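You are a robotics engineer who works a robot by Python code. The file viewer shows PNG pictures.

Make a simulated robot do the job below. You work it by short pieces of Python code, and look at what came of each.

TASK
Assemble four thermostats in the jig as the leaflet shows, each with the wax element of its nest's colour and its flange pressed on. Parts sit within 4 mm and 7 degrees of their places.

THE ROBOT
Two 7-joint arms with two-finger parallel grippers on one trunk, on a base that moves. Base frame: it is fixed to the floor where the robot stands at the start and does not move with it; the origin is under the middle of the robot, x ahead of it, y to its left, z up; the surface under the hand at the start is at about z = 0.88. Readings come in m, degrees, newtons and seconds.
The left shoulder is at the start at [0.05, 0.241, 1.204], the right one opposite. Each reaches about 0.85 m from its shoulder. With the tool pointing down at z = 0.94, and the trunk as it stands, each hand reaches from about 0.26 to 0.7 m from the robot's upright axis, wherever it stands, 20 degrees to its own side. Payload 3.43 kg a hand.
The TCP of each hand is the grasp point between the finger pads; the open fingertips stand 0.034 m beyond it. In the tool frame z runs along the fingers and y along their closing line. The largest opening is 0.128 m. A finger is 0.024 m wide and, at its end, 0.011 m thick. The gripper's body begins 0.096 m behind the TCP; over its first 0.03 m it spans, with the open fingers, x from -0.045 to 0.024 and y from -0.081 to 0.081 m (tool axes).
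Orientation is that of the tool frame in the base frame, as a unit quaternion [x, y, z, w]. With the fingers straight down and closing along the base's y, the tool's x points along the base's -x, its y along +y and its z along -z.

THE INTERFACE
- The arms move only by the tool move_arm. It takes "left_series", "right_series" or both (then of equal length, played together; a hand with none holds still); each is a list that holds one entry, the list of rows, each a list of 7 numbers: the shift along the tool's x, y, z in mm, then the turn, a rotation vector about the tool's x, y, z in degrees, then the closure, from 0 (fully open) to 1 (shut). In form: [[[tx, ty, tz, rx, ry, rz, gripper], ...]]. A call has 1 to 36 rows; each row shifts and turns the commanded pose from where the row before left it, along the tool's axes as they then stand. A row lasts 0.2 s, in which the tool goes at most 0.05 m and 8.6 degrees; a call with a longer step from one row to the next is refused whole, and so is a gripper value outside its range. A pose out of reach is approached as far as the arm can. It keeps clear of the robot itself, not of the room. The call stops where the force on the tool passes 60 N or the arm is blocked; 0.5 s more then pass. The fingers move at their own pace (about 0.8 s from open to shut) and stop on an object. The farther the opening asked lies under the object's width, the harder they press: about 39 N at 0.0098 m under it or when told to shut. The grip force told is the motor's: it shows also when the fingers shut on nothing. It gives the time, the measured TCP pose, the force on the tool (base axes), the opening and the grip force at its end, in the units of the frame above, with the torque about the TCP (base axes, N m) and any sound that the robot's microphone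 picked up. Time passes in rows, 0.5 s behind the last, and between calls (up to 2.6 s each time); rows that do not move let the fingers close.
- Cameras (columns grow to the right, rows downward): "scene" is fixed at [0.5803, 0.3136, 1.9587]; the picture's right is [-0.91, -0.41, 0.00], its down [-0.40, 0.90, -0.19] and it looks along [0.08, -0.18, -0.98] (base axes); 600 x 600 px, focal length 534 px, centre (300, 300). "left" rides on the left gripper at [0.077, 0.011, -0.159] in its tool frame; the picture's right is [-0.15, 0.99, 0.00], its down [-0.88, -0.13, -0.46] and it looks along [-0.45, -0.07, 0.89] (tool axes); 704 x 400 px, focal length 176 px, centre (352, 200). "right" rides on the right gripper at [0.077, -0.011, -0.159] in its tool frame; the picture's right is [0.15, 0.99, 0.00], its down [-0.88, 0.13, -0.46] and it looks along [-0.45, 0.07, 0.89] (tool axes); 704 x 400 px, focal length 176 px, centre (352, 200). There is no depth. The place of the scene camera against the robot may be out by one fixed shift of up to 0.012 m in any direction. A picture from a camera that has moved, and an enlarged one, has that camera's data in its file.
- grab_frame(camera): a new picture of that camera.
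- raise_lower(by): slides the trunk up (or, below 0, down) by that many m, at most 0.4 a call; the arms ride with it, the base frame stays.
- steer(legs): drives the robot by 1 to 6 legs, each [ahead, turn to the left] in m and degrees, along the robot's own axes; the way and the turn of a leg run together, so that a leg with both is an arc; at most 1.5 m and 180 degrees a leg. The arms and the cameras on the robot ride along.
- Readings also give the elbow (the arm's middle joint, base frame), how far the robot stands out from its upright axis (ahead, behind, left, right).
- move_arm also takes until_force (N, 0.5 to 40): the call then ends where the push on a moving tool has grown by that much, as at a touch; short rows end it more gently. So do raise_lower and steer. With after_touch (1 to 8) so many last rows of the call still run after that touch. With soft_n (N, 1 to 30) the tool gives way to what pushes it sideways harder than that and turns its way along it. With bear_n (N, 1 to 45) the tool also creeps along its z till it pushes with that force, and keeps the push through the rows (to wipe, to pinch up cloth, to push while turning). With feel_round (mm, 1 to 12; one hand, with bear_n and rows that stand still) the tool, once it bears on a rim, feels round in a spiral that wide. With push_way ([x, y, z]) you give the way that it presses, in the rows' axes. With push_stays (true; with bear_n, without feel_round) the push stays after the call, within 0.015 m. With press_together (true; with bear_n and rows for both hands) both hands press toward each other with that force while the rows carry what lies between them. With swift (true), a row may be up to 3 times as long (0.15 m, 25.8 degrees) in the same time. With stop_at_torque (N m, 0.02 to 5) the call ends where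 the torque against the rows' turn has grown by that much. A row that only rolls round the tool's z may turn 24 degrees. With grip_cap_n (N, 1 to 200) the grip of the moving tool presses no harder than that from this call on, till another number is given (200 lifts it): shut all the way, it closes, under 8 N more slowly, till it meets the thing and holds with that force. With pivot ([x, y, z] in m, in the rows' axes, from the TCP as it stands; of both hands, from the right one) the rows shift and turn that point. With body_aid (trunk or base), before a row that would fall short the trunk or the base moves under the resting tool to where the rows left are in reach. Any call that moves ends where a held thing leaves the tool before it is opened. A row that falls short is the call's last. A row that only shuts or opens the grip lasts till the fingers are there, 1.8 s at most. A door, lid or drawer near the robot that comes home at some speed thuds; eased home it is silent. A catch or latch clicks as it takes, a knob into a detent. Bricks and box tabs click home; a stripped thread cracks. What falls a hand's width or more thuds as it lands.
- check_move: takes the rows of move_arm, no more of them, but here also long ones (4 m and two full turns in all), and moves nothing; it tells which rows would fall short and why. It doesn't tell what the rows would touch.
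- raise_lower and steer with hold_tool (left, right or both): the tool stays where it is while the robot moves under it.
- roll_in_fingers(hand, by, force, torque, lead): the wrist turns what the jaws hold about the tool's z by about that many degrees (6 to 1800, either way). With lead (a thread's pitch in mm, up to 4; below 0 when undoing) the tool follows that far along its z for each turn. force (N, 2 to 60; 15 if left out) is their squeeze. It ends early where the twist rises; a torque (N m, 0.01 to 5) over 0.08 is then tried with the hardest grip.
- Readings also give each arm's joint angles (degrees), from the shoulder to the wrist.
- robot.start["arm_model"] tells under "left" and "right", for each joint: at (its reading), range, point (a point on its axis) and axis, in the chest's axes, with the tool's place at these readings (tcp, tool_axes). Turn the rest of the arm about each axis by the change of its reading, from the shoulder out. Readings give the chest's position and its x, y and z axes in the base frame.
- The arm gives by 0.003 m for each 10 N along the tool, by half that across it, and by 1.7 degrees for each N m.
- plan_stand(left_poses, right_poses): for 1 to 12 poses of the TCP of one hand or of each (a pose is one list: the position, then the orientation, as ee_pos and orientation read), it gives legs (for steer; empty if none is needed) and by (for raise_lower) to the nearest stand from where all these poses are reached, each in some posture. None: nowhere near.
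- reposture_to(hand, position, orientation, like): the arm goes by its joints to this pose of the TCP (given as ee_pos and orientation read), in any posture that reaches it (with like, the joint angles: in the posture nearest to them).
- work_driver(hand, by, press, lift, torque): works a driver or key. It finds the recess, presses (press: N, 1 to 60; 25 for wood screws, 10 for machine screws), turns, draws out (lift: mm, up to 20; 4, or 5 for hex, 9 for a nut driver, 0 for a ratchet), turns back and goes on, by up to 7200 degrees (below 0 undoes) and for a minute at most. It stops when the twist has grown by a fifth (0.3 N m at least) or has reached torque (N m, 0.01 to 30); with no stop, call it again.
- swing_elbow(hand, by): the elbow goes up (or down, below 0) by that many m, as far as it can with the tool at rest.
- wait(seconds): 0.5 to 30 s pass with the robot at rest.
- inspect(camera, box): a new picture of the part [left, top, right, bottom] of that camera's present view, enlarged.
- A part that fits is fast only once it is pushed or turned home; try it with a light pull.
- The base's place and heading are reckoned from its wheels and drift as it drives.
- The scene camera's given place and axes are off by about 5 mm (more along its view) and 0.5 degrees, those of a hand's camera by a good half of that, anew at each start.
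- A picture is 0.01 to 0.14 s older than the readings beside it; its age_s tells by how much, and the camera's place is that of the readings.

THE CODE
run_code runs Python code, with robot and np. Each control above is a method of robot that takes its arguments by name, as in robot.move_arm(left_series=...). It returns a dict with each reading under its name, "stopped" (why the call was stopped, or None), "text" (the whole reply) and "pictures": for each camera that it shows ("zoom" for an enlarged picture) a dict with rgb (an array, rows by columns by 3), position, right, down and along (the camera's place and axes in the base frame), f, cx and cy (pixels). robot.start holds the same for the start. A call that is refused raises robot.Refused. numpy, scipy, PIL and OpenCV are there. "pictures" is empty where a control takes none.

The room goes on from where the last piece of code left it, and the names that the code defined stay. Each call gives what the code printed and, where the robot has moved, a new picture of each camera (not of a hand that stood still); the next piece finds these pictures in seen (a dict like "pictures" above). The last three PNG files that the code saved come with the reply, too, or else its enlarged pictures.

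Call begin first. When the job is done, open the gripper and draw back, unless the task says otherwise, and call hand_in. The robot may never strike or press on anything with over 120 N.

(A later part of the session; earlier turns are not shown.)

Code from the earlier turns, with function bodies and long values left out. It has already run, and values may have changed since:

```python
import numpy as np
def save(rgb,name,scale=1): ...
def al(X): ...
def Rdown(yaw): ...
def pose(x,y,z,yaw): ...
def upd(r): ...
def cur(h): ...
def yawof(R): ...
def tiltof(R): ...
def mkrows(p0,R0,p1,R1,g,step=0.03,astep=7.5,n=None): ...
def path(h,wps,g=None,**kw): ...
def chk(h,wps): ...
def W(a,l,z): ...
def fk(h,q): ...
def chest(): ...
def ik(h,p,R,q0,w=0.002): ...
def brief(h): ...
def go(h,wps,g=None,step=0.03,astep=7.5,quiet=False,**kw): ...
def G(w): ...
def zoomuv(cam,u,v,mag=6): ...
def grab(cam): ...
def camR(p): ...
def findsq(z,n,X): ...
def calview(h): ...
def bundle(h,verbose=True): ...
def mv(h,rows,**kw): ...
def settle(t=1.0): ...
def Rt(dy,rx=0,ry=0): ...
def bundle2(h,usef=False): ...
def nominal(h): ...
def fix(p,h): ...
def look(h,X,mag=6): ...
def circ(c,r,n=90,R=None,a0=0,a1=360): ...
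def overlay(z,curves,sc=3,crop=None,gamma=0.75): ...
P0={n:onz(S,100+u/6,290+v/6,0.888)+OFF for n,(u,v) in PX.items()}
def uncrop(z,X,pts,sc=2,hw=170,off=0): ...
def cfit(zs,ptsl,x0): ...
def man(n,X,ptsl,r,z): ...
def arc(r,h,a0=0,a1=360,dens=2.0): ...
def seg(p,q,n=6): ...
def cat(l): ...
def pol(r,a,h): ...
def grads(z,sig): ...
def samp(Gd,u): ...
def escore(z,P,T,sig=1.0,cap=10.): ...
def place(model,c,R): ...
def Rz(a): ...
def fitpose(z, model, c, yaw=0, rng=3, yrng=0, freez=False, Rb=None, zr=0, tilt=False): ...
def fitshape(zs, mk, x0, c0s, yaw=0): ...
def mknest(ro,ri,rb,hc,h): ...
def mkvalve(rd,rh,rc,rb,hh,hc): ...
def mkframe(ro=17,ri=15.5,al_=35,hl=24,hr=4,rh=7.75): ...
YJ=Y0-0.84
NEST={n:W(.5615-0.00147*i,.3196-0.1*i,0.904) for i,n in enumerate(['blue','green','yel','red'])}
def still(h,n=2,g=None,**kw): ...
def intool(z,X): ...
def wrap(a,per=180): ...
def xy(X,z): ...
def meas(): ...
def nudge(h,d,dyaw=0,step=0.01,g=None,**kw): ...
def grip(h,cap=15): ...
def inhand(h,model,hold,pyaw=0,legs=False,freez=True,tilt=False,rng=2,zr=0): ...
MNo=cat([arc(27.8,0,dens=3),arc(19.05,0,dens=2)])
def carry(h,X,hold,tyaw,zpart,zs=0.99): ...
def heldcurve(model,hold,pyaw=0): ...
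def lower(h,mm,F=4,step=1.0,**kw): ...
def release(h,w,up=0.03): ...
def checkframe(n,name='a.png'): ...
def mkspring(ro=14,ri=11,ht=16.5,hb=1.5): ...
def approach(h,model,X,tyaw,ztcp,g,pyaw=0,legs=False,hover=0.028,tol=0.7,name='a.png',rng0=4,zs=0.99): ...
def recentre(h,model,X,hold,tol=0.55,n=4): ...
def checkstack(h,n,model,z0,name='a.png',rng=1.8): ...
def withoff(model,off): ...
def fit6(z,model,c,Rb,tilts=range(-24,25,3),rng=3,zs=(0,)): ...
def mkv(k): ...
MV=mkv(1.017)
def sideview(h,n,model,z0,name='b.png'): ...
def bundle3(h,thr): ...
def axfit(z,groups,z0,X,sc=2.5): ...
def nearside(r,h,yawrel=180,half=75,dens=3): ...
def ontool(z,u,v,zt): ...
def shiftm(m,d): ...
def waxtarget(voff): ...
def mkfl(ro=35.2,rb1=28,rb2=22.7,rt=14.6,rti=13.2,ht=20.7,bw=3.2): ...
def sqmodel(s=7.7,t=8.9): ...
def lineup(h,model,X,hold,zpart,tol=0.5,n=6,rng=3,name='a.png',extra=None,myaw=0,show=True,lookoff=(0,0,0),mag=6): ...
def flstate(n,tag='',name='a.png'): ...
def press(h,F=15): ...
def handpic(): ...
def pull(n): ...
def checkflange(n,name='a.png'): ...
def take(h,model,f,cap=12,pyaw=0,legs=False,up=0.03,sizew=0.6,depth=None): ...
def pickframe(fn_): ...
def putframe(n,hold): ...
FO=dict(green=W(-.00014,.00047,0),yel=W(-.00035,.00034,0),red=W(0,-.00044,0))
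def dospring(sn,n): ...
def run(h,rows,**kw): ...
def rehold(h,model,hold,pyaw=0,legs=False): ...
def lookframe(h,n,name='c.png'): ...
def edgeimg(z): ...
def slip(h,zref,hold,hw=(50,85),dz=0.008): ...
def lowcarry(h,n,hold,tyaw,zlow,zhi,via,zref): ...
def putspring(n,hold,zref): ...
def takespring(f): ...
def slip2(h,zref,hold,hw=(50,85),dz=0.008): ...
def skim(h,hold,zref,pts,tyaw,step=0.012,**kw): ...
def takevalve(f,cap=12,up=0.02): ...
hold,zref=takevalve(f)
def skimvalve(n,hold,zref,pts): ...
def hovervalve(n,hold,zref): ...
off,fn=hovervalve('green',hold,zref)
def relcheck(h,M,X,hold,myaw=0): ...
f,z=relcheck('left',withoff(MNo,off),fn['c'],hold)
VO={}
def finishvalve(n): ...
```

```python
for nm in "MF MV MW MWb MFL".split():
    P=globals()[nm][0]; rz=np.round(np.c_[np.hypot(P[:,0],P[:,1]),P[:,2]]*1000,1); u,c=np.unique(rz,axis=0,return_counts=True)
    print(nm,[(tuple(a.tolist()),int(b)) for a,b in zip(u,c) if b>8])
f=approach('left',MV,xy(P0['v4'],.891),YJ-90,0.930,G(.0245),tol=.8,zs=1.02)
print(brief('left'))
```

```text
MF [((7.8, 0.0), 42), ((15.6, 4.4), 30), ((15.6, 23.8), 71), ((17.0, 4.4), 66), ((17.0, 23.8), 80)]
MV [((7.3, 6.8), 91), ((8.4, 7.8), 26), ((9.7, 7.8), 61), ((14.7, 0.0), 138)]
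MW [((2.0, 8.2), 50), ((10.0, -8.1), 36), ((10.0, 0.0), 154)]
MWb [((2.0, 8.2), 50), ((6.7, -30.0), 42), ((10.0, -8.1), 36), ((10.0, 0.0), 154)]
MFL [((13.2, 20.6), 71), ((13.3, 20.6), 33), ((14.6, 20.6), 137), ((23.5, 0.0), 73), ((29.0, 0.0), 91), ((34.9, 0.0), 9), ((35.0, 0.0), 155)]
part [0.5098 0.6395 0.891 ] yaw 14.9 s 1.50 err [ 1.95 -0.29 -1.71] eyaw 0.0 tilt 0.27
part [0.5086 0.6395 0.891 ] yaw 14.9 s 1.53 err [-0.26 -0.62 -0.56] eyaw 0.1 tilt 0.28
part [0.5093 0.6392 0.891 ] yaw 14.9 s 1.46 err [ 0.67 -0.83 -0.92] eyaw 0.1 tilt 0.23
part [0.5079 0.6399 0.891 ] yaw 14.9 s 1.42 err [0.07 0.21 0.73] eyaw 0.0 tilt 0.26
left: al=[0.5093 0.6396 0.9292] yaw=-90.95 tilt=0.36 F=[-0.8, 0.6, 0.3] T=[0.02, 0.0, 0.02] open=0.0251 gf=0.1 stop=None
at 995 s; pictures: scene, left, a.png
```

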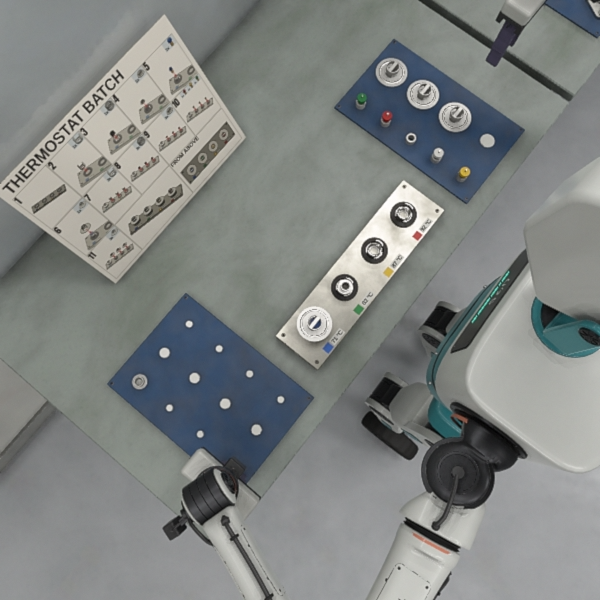

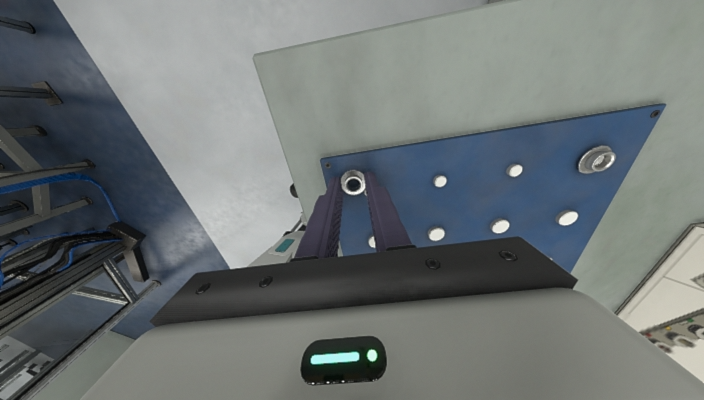

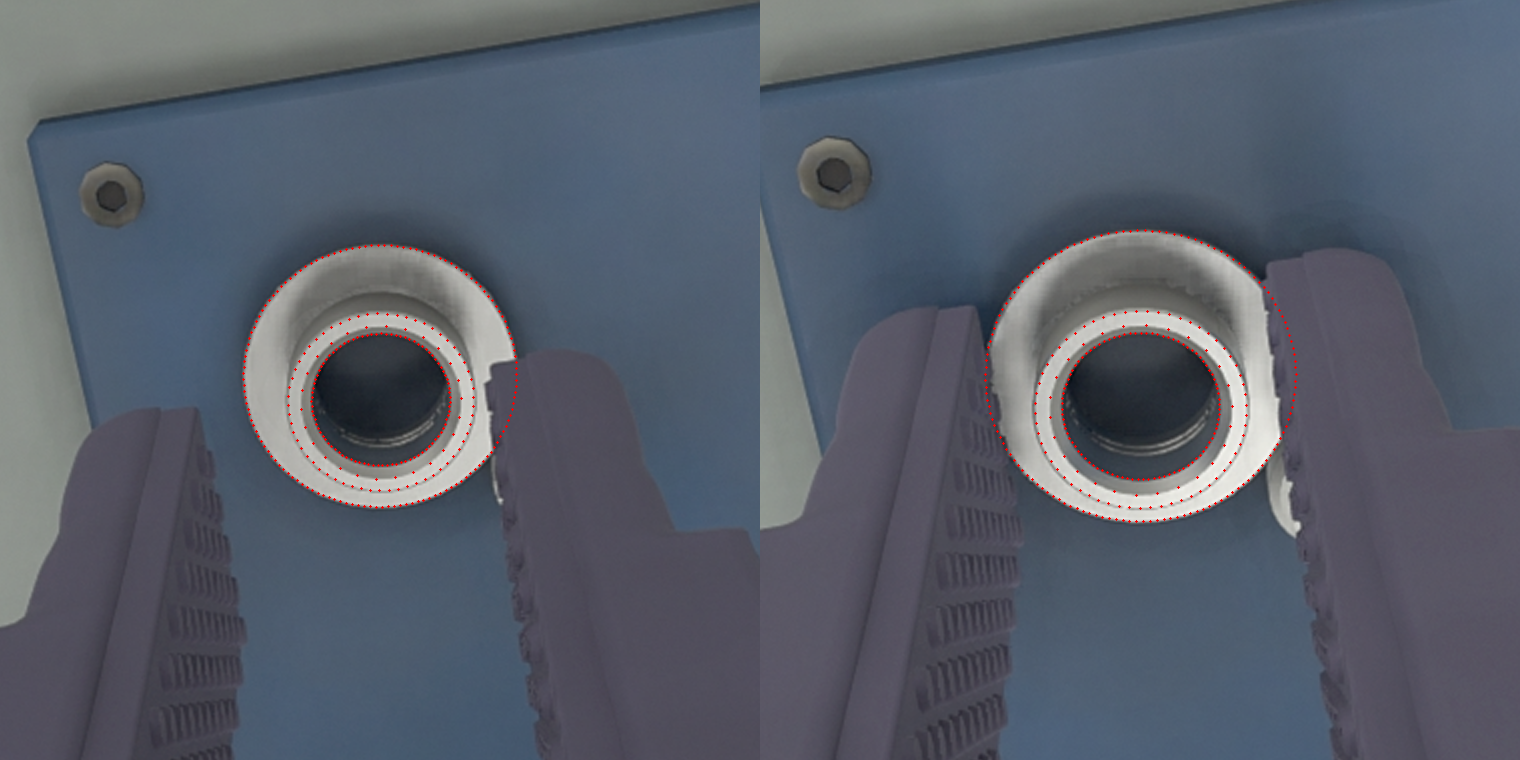

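```python
hold,zref=takevalve(f)
```

```text
left: al=[0.5071 0.6395 0.9263] yaw=-90.95 tilt=0.36 F=[-0.5, -0.3, 0.4] T=[-0.02, -0.01, 0.01] open=0.0251 gf=0.0 stop=stopped in row 7 (left hand): the force on the tool changed by as much as was asked; the commanded pose now lies on the row's line, as far along as the tool got | left joints allow a turn about the tool's z of: [90.0, -240.0] / stopped in row 7 (left hand): the force on the tool changed by as much as was asked; the commanded pose now lies on the row's line, as far along as the tool got
  then [0.5072 0.6394 0.9263] [-0.4, -0.4, 0.5]
pre [ 0.1899 -0.3027 35.3472] 1.3792352081649721
left: al=[0.5072 0.6394 0.9263] yaw=-90.95 tilt=0.36 F=[-1.3, 0.0, 0.2] T=[-0.01, 0.0, -0.02] open=0.0182 gf=10.9 stop=None | left joints allow a turn about the tool's z of: [90.0, -240.0]
left: al=[0.509  0.6393 0.9463] yaw=-90.79 tilt=0.41 F=[-0.6, -0.1, 0.4] T=[-0.01, 0.03, -0.03] open=0.0182 gf=11.0 stop=None
in hand [ 0.17 -0.52 35.33] yaw 0.0 tilt [ 0.4 -0.4] s 0.89
depth cam 35.35 tcp 35.30 size 35.33
in hand [ 0.69 -0.51 34.1 ] yaw 0.0 tilt [0. 0.] s 0.85
in hand [ 0.7 -0.5 34.1] yaw 0.0 tilt [0. 0.] s 0.87
at 1003 s; pictures: scene, left, b.png
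```

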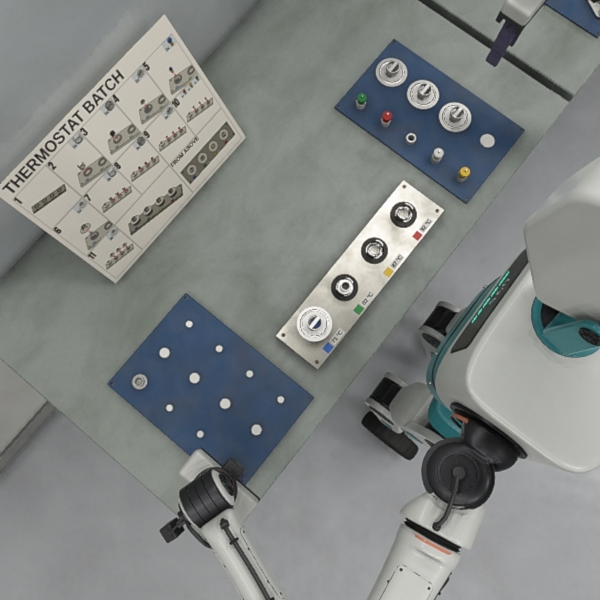

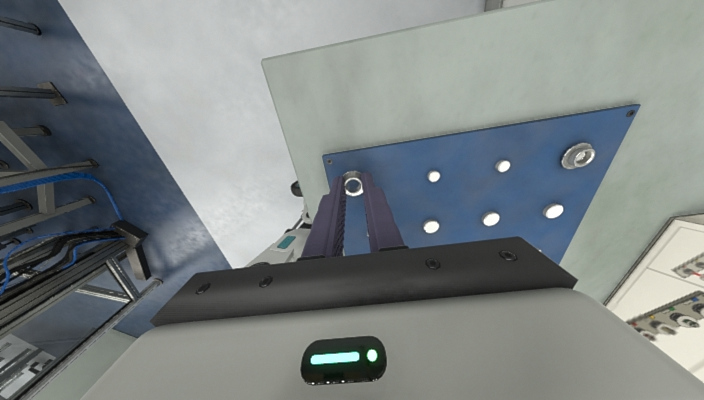

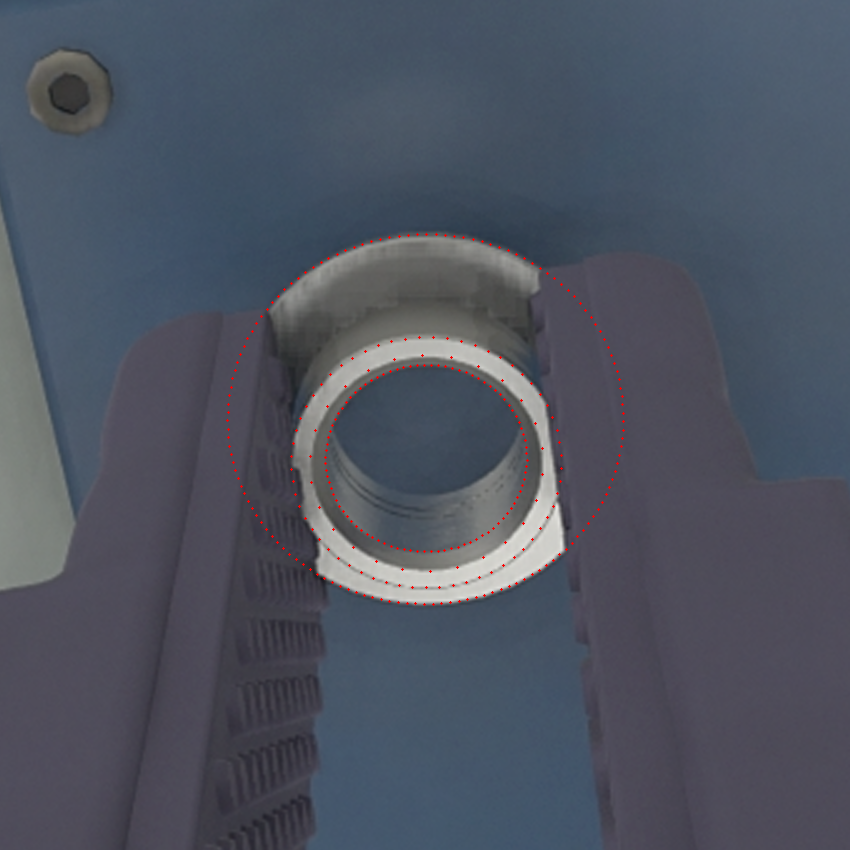

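```python
hold=np.array([0.17,-.52,35.33]); fh=inhand('left',MV,hold,0,False,False); hold,zref=fh['hold'],fh['z']
skimvalve('yel',hold,zref,[(0.56,0.59,0.906),(0.62,0.50,0.905)])
off,fn=hovervalve('yel',hold,zref)
f,z=relcheck('left',withoff(MNo,off),fn['c'],hold)
```

```text
in hand [ 0.2  -0.56 35.33] yaw 0.0 tilt [0. 0.] s 0.88
slip px -0.06 0.03 match 0.92 open 0.0182 gf 11.1 [0.5589 0.5895 0.9415]
slip px -0.03 -0.01 match 0.90 open 0.0182 gf 11.0 [0.6221 0.5004 0.9411]
slip px -0.01 -0.02 match 0.89 open 0.0182 gf 11.1 [0.661  0.3984 0.9384]
slip px -0.06 -0.01 match 0.88 open 0.0182 gf 11.3 [0.6599 0.3723 0.9268]
slip px -0.01 0.02 match 0.89 open 0.0182 gf 11.5 [0.6571 0.1176 0.9306]
slip px 0.03 -0.07 match 0.91 open 0.0182 gf 11.2 [0.6562 0.1197 0.9714]
side: frame [0.53 0.71] yaw 0.0 spring [1.14 0.84] stored [0.34 0.76] [0.6 0.6]
off [0.4723 0.7094 0.    ]
slip px 0.02 0.03 match 0.60 open 0.0182 gf 11.1 [0.5653 0.1208 0.974 ]
target [0.5636 0.1204 0.904 ] s 0.65 err [ -2.74  -0.23 -10.76] yaw -90.64 tilt 0.33 [0.7, 0.2, -1.3]
target [0.5606 0.1204 0.904 ] s 0.66 err [-0.57  0.34 -1.19] yaw -90.73 tilt 0.36 [0.5, -0.2, -0.4]
target [0.5628 0.1197 0.904 ] s 0.61 err [ 0.02 -0.64 -0.5 ] yaw -90.70 tilt 0.37 [0.2, 0.0, 0.2]
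target [0.5628 0.1197 0.904 ] s 0.61 err [ 0.08 -0.61 -0.5 ] yaw -90.70 tilt 0.37 [-0.6, 2.0, -0.2]
target [0.5617 0.1201 0.904 ] s 0.65 err [-0.57  0.33 -0.34] yaw -90.72 tilt 0.25 [-0.9, 0.0, -0.1]
target [0.5613 0.1204 0.904 ] s 0.60 err [ 0.03 -0.59 -0.46] yaw -90.71 tilt 0.30 [-0.4, -0.5, 0.0]
target [0.5616 0.1198 0.904 ] s 0.71 err [0.23 1.13 0.45] yaw -90.67 tilt 0.30 [0.2, -0.7, -0.2]
target [0.5634 0.12   0.904 ] s 0.66 err [ 0.1  -0.46  0.04] yaw -90.72 tilt 0.24 [0.5, -0.5, 0.1]
target [0.5634 0.1199 0.904 ] s 0.65 err [ 0.08 -0.5  -0.05] yaw -90.73 tilt 0.24 [0.2, -0.9, 0.5]
free-depth: ring z 0.9056 rel [  0.21   0.19 -21.91] cam toolz 0.9629 read 0.9624
at 1036 s; pictures: scene, left, c.png, b.png
```

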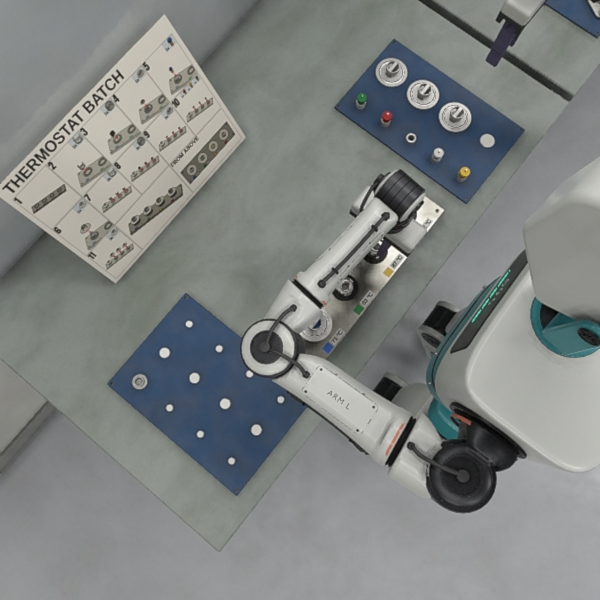

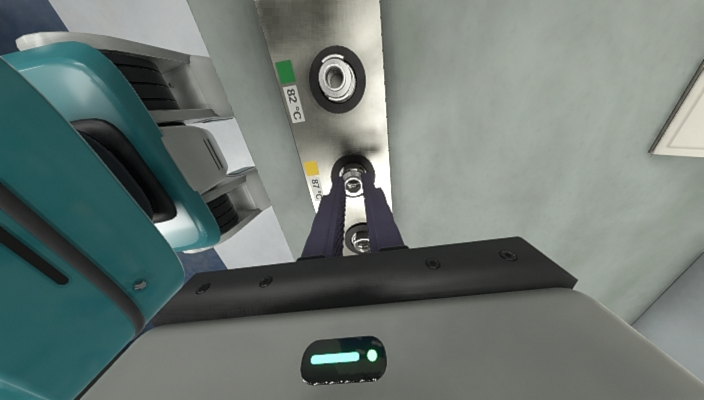

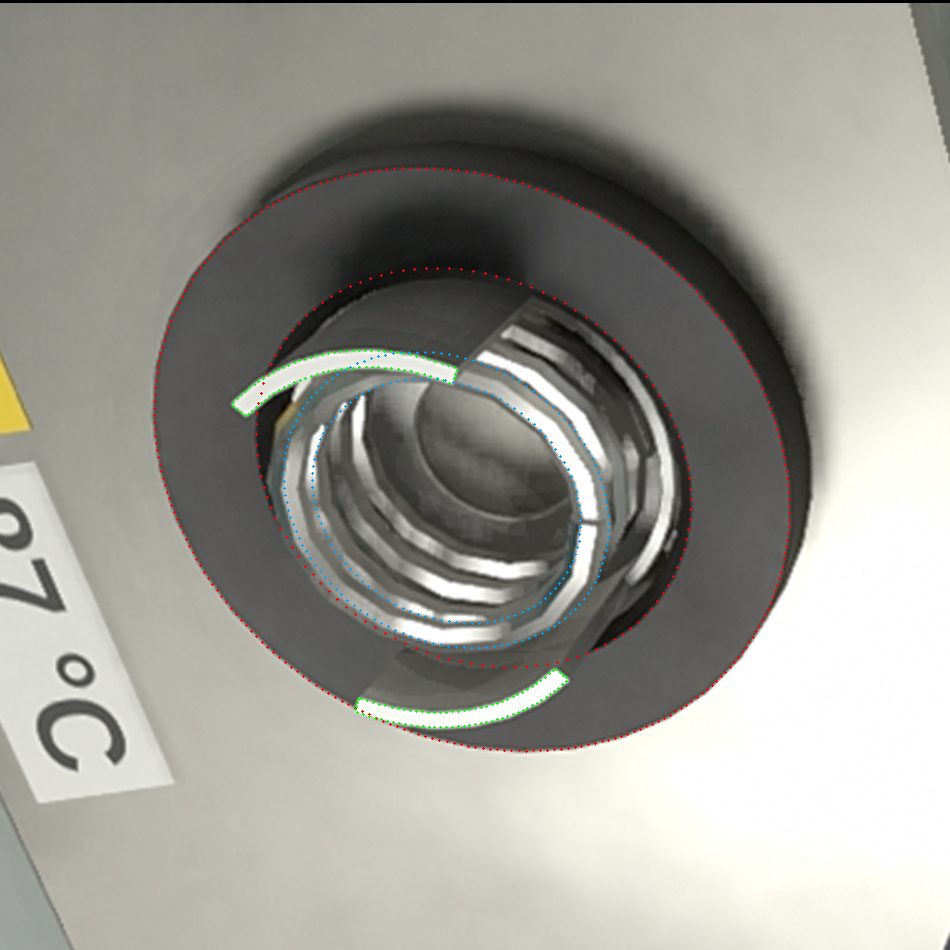

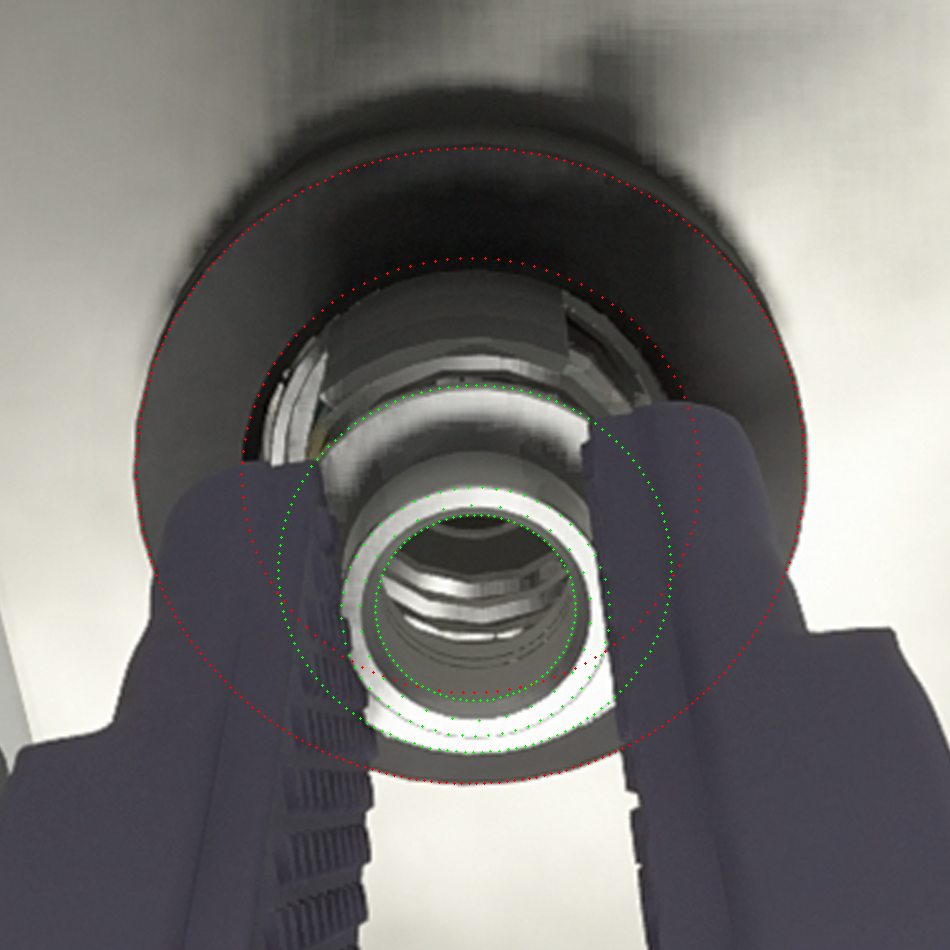

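```python
def seatvalve(n,hold,zref,off,fn):
    r=lower('left',13.5,F=2,step=.6)
    d,z=slip2('left',zref,hold,hw=(45,50),dz=.006)
    f,z=relcheck('left',withoff(MNo,off),fn['c'],hold)
    save(overlay(z,[f['P']]+heldcurve(MV,hold)(z),2.5,(fn['c'],190)),'b.png')
    h=(z['toolp']+z['toolR'].apply(hold/1000)-f['c'])[2]*1000
    if h<13.5 and np.abs(d).max()<1.2 and r is not None: finishvalve(n)
    else: print('NOT SEATED',h)
seatvalve('yel',hold,zref,off,fn)
```

```text
left: al=[0.5613 0.1211 0.9526] yaw=-90.79 tilt=0.23 F=[-0.1, 0.4, -0.2] T=[0.02, 0.0, 0.01] open=0.0182 gf=10.7 stop=stopped in row 19 (left hand): the force on the tool changed by as much as was asked; the commanded pose now lies on the row's line, as far along as the tool got | left joints allow a turn about the tool's z of: [170.0, -170.0] / stopped in row 19 (left hand): the force on the tool changed by as much as was asked; the commanded pose now lies on the row's line, as far along as the tool got
  then [0.5613 0.1211 0.9526] [-0.1, 0.3, -0.2]
slip px -0.03 0.01 match 0.68 open 0.0182 gf 11.3 [0.5613 0.1211 0.9526]
free-depth: ring z 0.9050 rel [  0.46   1.   -11.83] cam toolz 0.9521 read 0.9526
left: al=[0.5609 0.1214 0.9526] yaw=-90.79 tilt=0.23 F=[-0.8, 0.4, -0.2] T=[-0.02, -0.02, -0.01] open=0.0338 gf=0.2 stop=None | left joints allow a turn about the tool's z of: [170.0, -170.0]
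nest [0.5621 0.1196 0.904 ] frame off [0.33 0.8 ] yaw off 0.1 part off [-0.31  0.62] s 1.34
free depth: valve rel ring [-0.46 -0.44  9.9 ] tilt [-1.6  0.7]
at 1045 s; pictures: scene, left, b.png, a.png
```

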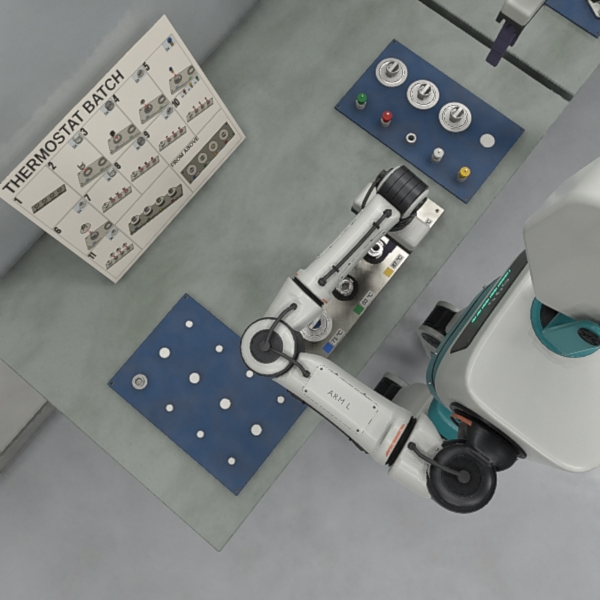

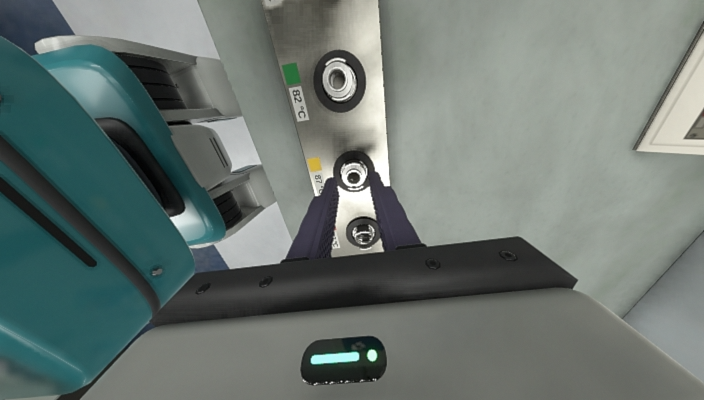

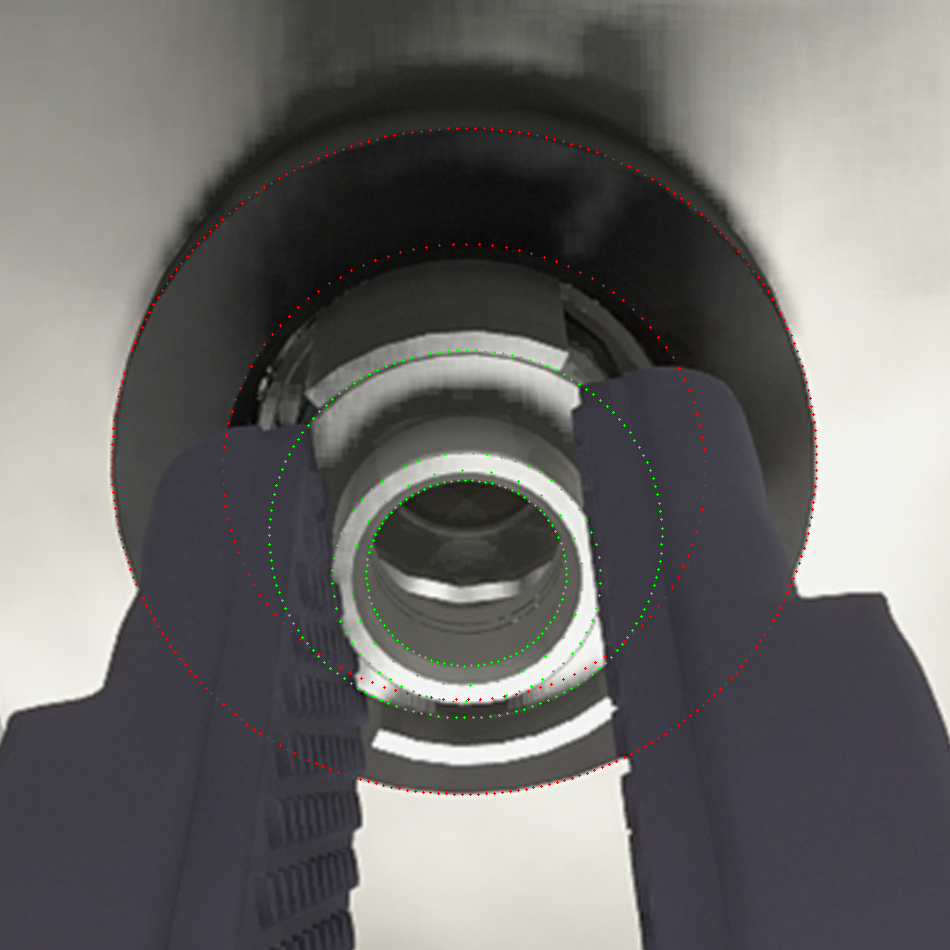

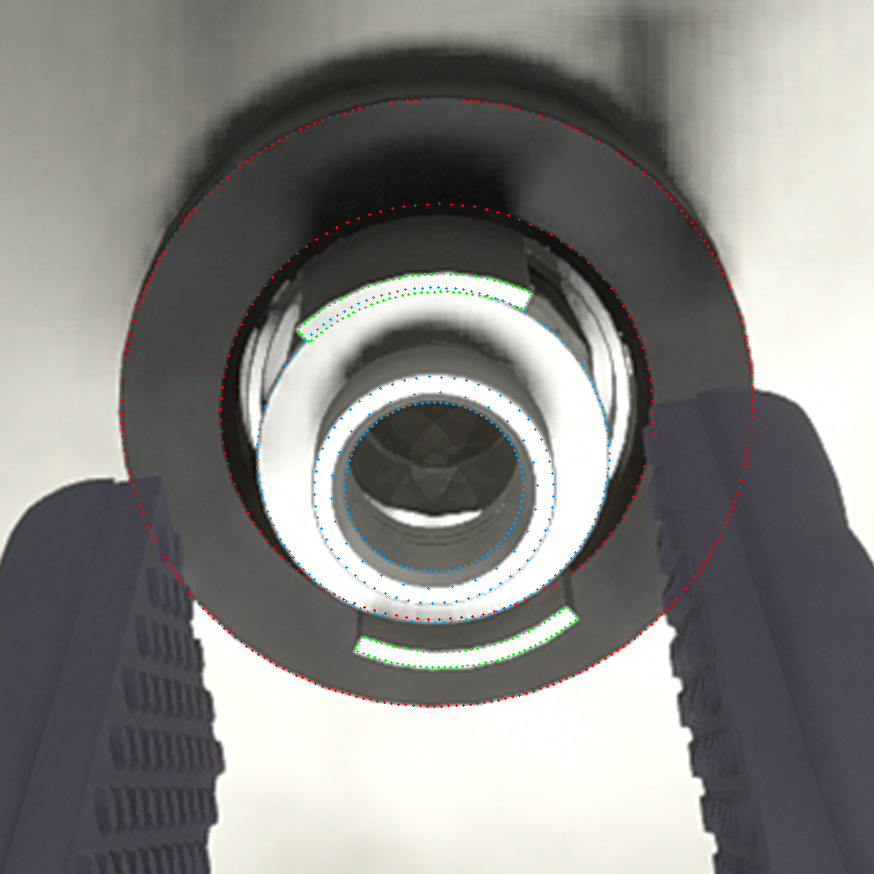

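```python
f=approach('left',MV,xy(P0['v1'],.891),YJ-90,0.931,G(.0245),tol=.7,zs=1.02)
print(brief('left'))
ff=fitpose(f['z'],MV,f['c'],rng=.5,freez=True,tilt=True); print(al(ff['c']),ff['tilt'],ff['s'])
```

```text
part [0.7657 0.6222 0.891 ] yaw 14.9 s 1.25 err [ 1.9  -1.48 -2.52] eyaw -0.2 tilt 0.24
part [0.7654 0.6209 0.891 ] yaw 14.9 s 1.33 err [-0.23  0.12  0.32] eyaw -0.2 tilt 0.20
part [0.7663 0.6225 0.891 ] yaw 14.9 s 1.14 err [-0.32  0.34  0.56] eyaw -0.2 tilt 0.17
left: al=[0.766  0.6239 0.9298] yaw=-90.79 tilt=0.11 F=[0.1, -0.1, 0.2] T=[0.0, 0.01, 0.04] open=0.0251 gf=0.1 stop=None
[0.7663 0.6224 0.8909] [-0.4887  0.4153] 1.1557079075476435
at 1057 s; pictures: scene, left, a.png
```

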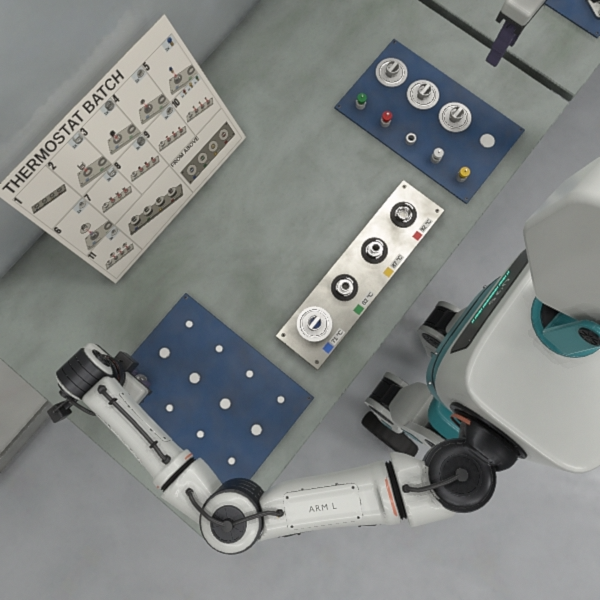

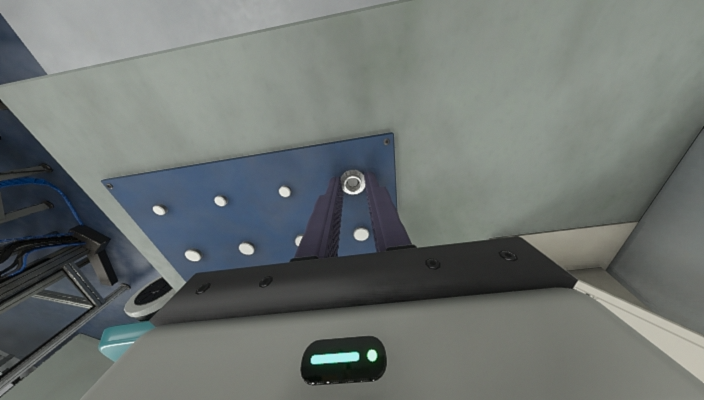

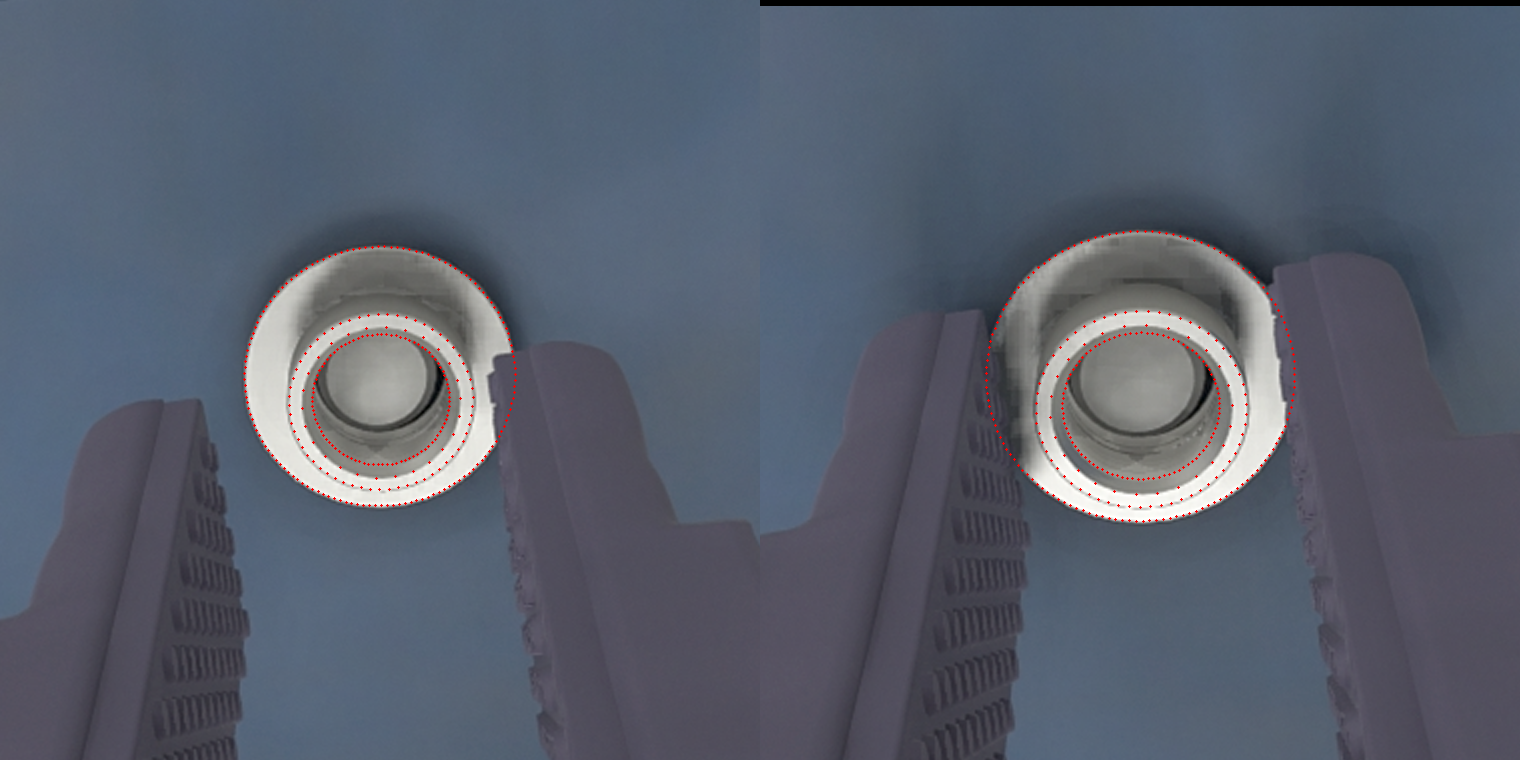

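```python
r=lower('left',9,F=2,step=.6)
z=look('left',f['c']); f2=fitpose(z,MV,f['c'],rng=2); f2['z']=z; print('pre',intool(z,f2['c']),f2['s'])
hold=take('left',MV,f2,cap=12,up=.02,depth=33.8)
fh=inhand('left',MV,hold,0,False,False); hold,zref=fh['hold'],fh['z']
```

```text
left: al=[0.7652 0.6226 0.9253] yaw=-90.79 tilt=0.11 F=[0.7, 0.6, 0.5] T=[-0.02, 0.04, 0.02] open=0.0251 gf=0.1 stop=stopped in row 13 (left hand): the force on the tool changed by as much as was asked; the commanded pose now lies on the row's line, as far along as the tool got | left joints allow a turn about the tool's z of: [80.0, -260.0] / stopped in row 13 (left hand): the force on the tool changed by as much as was asked; the commanded pose now lies on the row's line, as far along as the tool got
  then [0.7652 0.6227 0.9253] [0.4, -0.4, 0.1]
pre [ 0.0104 -1.1382 34.558 ] 1.104246290117852
left: al=[0.765  0.623  0.9257] yaw=-90.79 tilt=0.36 F=[0.2, 1.1, 2.4] T=[0.01, -0.01, 0.01] open=0.0179 gf=10.7 stop=None | left joints allow a turn about the tool's z of: [80.0, -260.0]
left: al=[0.7656 0.6235 0.9433] yaw=-90.79 tilt=0.23 F=[0.4, 0.0, 0.0] T=[0.01, 0.03, -0.01] open=0.0179 gf=11.4 stop=None
in hand [-0.06 -0.57 34.4 ] yaw 0.0 tilt [-0.2 -0.7] s 0.84
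depth cam 34.56 tcp 34.30 size 34.40
in hand [ 0.21 -0.53 33.8 ] yaw 0.0 tilt [0. 0.] s 0.83
in hand [ 0.21 -0.53 33.8 ] yaw 0.0 tilt [0. 0.] s 0.82
at 1066 s; pictures: scene, left, b.png
```

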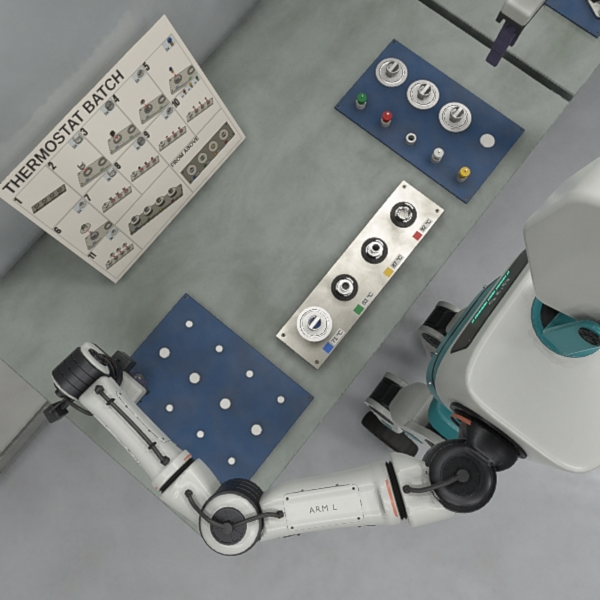

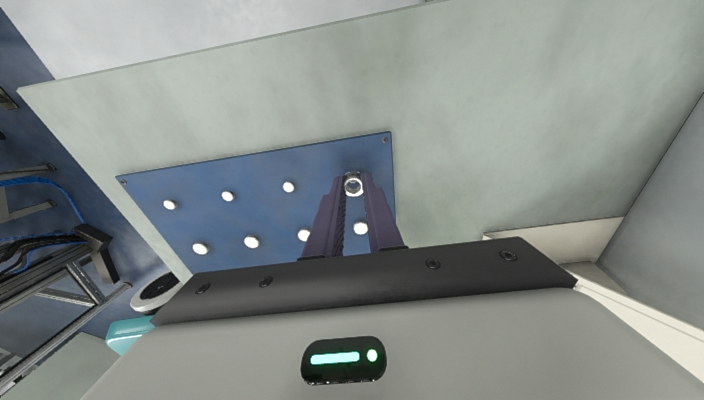

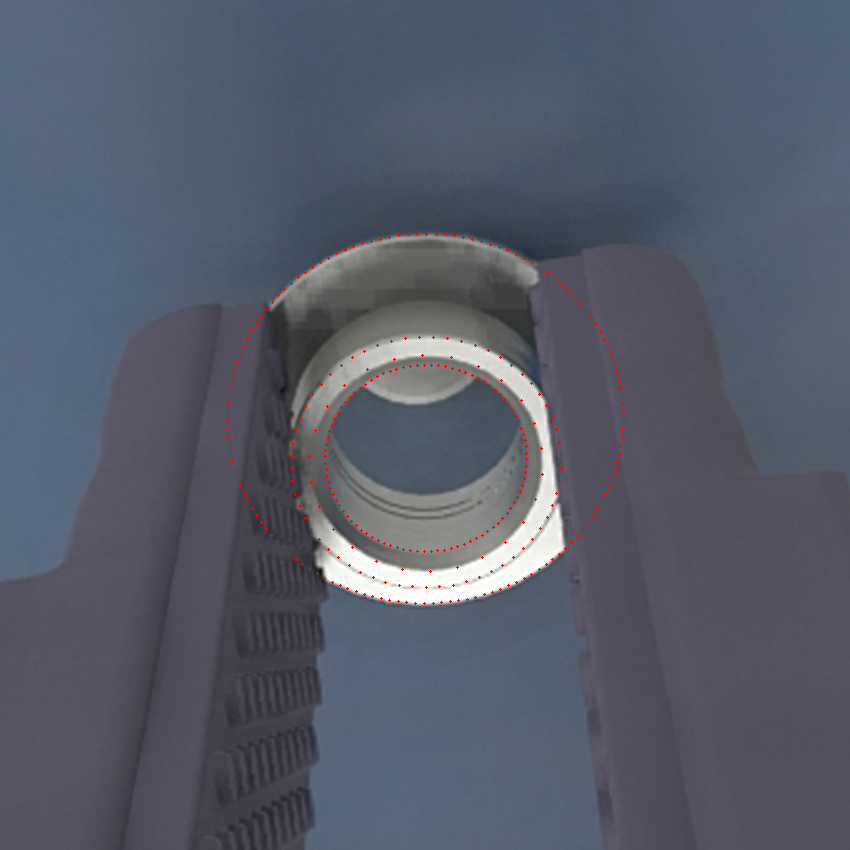

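```python
hold=np.array([0.05,-.55,34.15]); fh=inhand('left',MV,hold,0,False,False); hold,zref=fh['hold'],fh['z']
skimvalve('red',hold,zref,[(0.72,0.55,0.906)])
sideview('left','yel',MV,.9165,name='a.png')
off,fn=hovervalve('red',hold,zref)
f,z=relcheck('left',withoff(MNo,off),fn['c'],hold)
```

```text
in hand [ 0.07 -0.55 34.15] yaw 0.0 tilt [0. 0.] s 0.83
slip px 0.06 0.03 match 0.78 open 0.0179 gf 11.4 [0.7229 0.5475 0.9401]
slip px -0.03 0.05 match 0.83 open 0.0179 gf 10.9 [0.6609 0.4    0.9396]
slip px 0.01 0.07 match 0.77 open 0.0179 gf 11.4 [0.6606 0.3696 0.9267]
slip px -0.06 0.08 match 0.85 open 0.0179 gf 11.0 [0.6563 0.0183 0.9249]
slip px -0.07 0.03 match 0.85 open 0.0179 gf 10.5 [0.6568 0.0195 0.9711]
side: part off [-0.16  0.38 12.5 ] [0.1269 0.5976] 1.0077466839356315
side: frame [0.56 0.07] yaw -0.2 spring [-0.6   0.78] stored [0.25 0.06] [-0.2  0.9]
off [0.0261 0.2094 0.    ]
slip px 0.04 0.06 match 0.57 open 0.0179 gf 11.2 [0.5621 0.0206 0.9699]
target [0.5602 0.021  0.904 ] s 0.56 err [-1.32  0.56 -9.72] yaw -90.82 tilt 0.18 [-0.5, 0.9, -0.5]
target [0.56   0.0192 0.904 ] s 0.68 err [-0.4  -0.48 -0.91] yaw -90.79 tilt 0.14 [-0.6, -0.5, -0.7]
target [0.56   0.0192 0.904 ] s 0.69 err [-0.43 -0.53 -0.91] yaw -90.78 tilt 0.14 [-0.4, -0.3, -1.5]
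target [0.5609 0.0194 0.904 ] s 0.77 err [0.48 0.74 1.51] yaw -90.74 tilt 0.15 [-0.3, 0.3, 1.0]
target [0.5613 0.0185 0.904 ] s 0.70 err [-0.43 -0.49 -0.73] yaw -90.75 tilt 0.17 [-0.5, 0.2, -0.4]
target [0.5612 0.0185 0.904 ] s 0.70 err [-0.36 -0.44 -0.73] yaw -90.76 tilt 0.17 [-1.0, -0.3, -0.1]
target [0.5603 0.0202 0.904 ] s 0.72 err [0.44 0.28 0.57] yaw -90.83 tilt 0.24 [-0.5, -0.4, -1.0]
target [0.5614 0.0201 0.904 ] s 0.69 err [-0.39 -0.45  0.25] yaw -90.72 tilt 0.09 [0.3, -0.1, -0.6]
target [0.5611 0.019  0.904 ] s 0.78 err [-0.1   1.51  1.6 ] yaw -90.79 tilt 0.23 [0.5, -0.1, 0.2]
free-depth: ring z 0.9043 rel [ -0.09   1.64 -21.59] cam toolz 0.9601 read 0.9600
at 1100 s; pictures: scene, left, a.png, c.png, b.png
```

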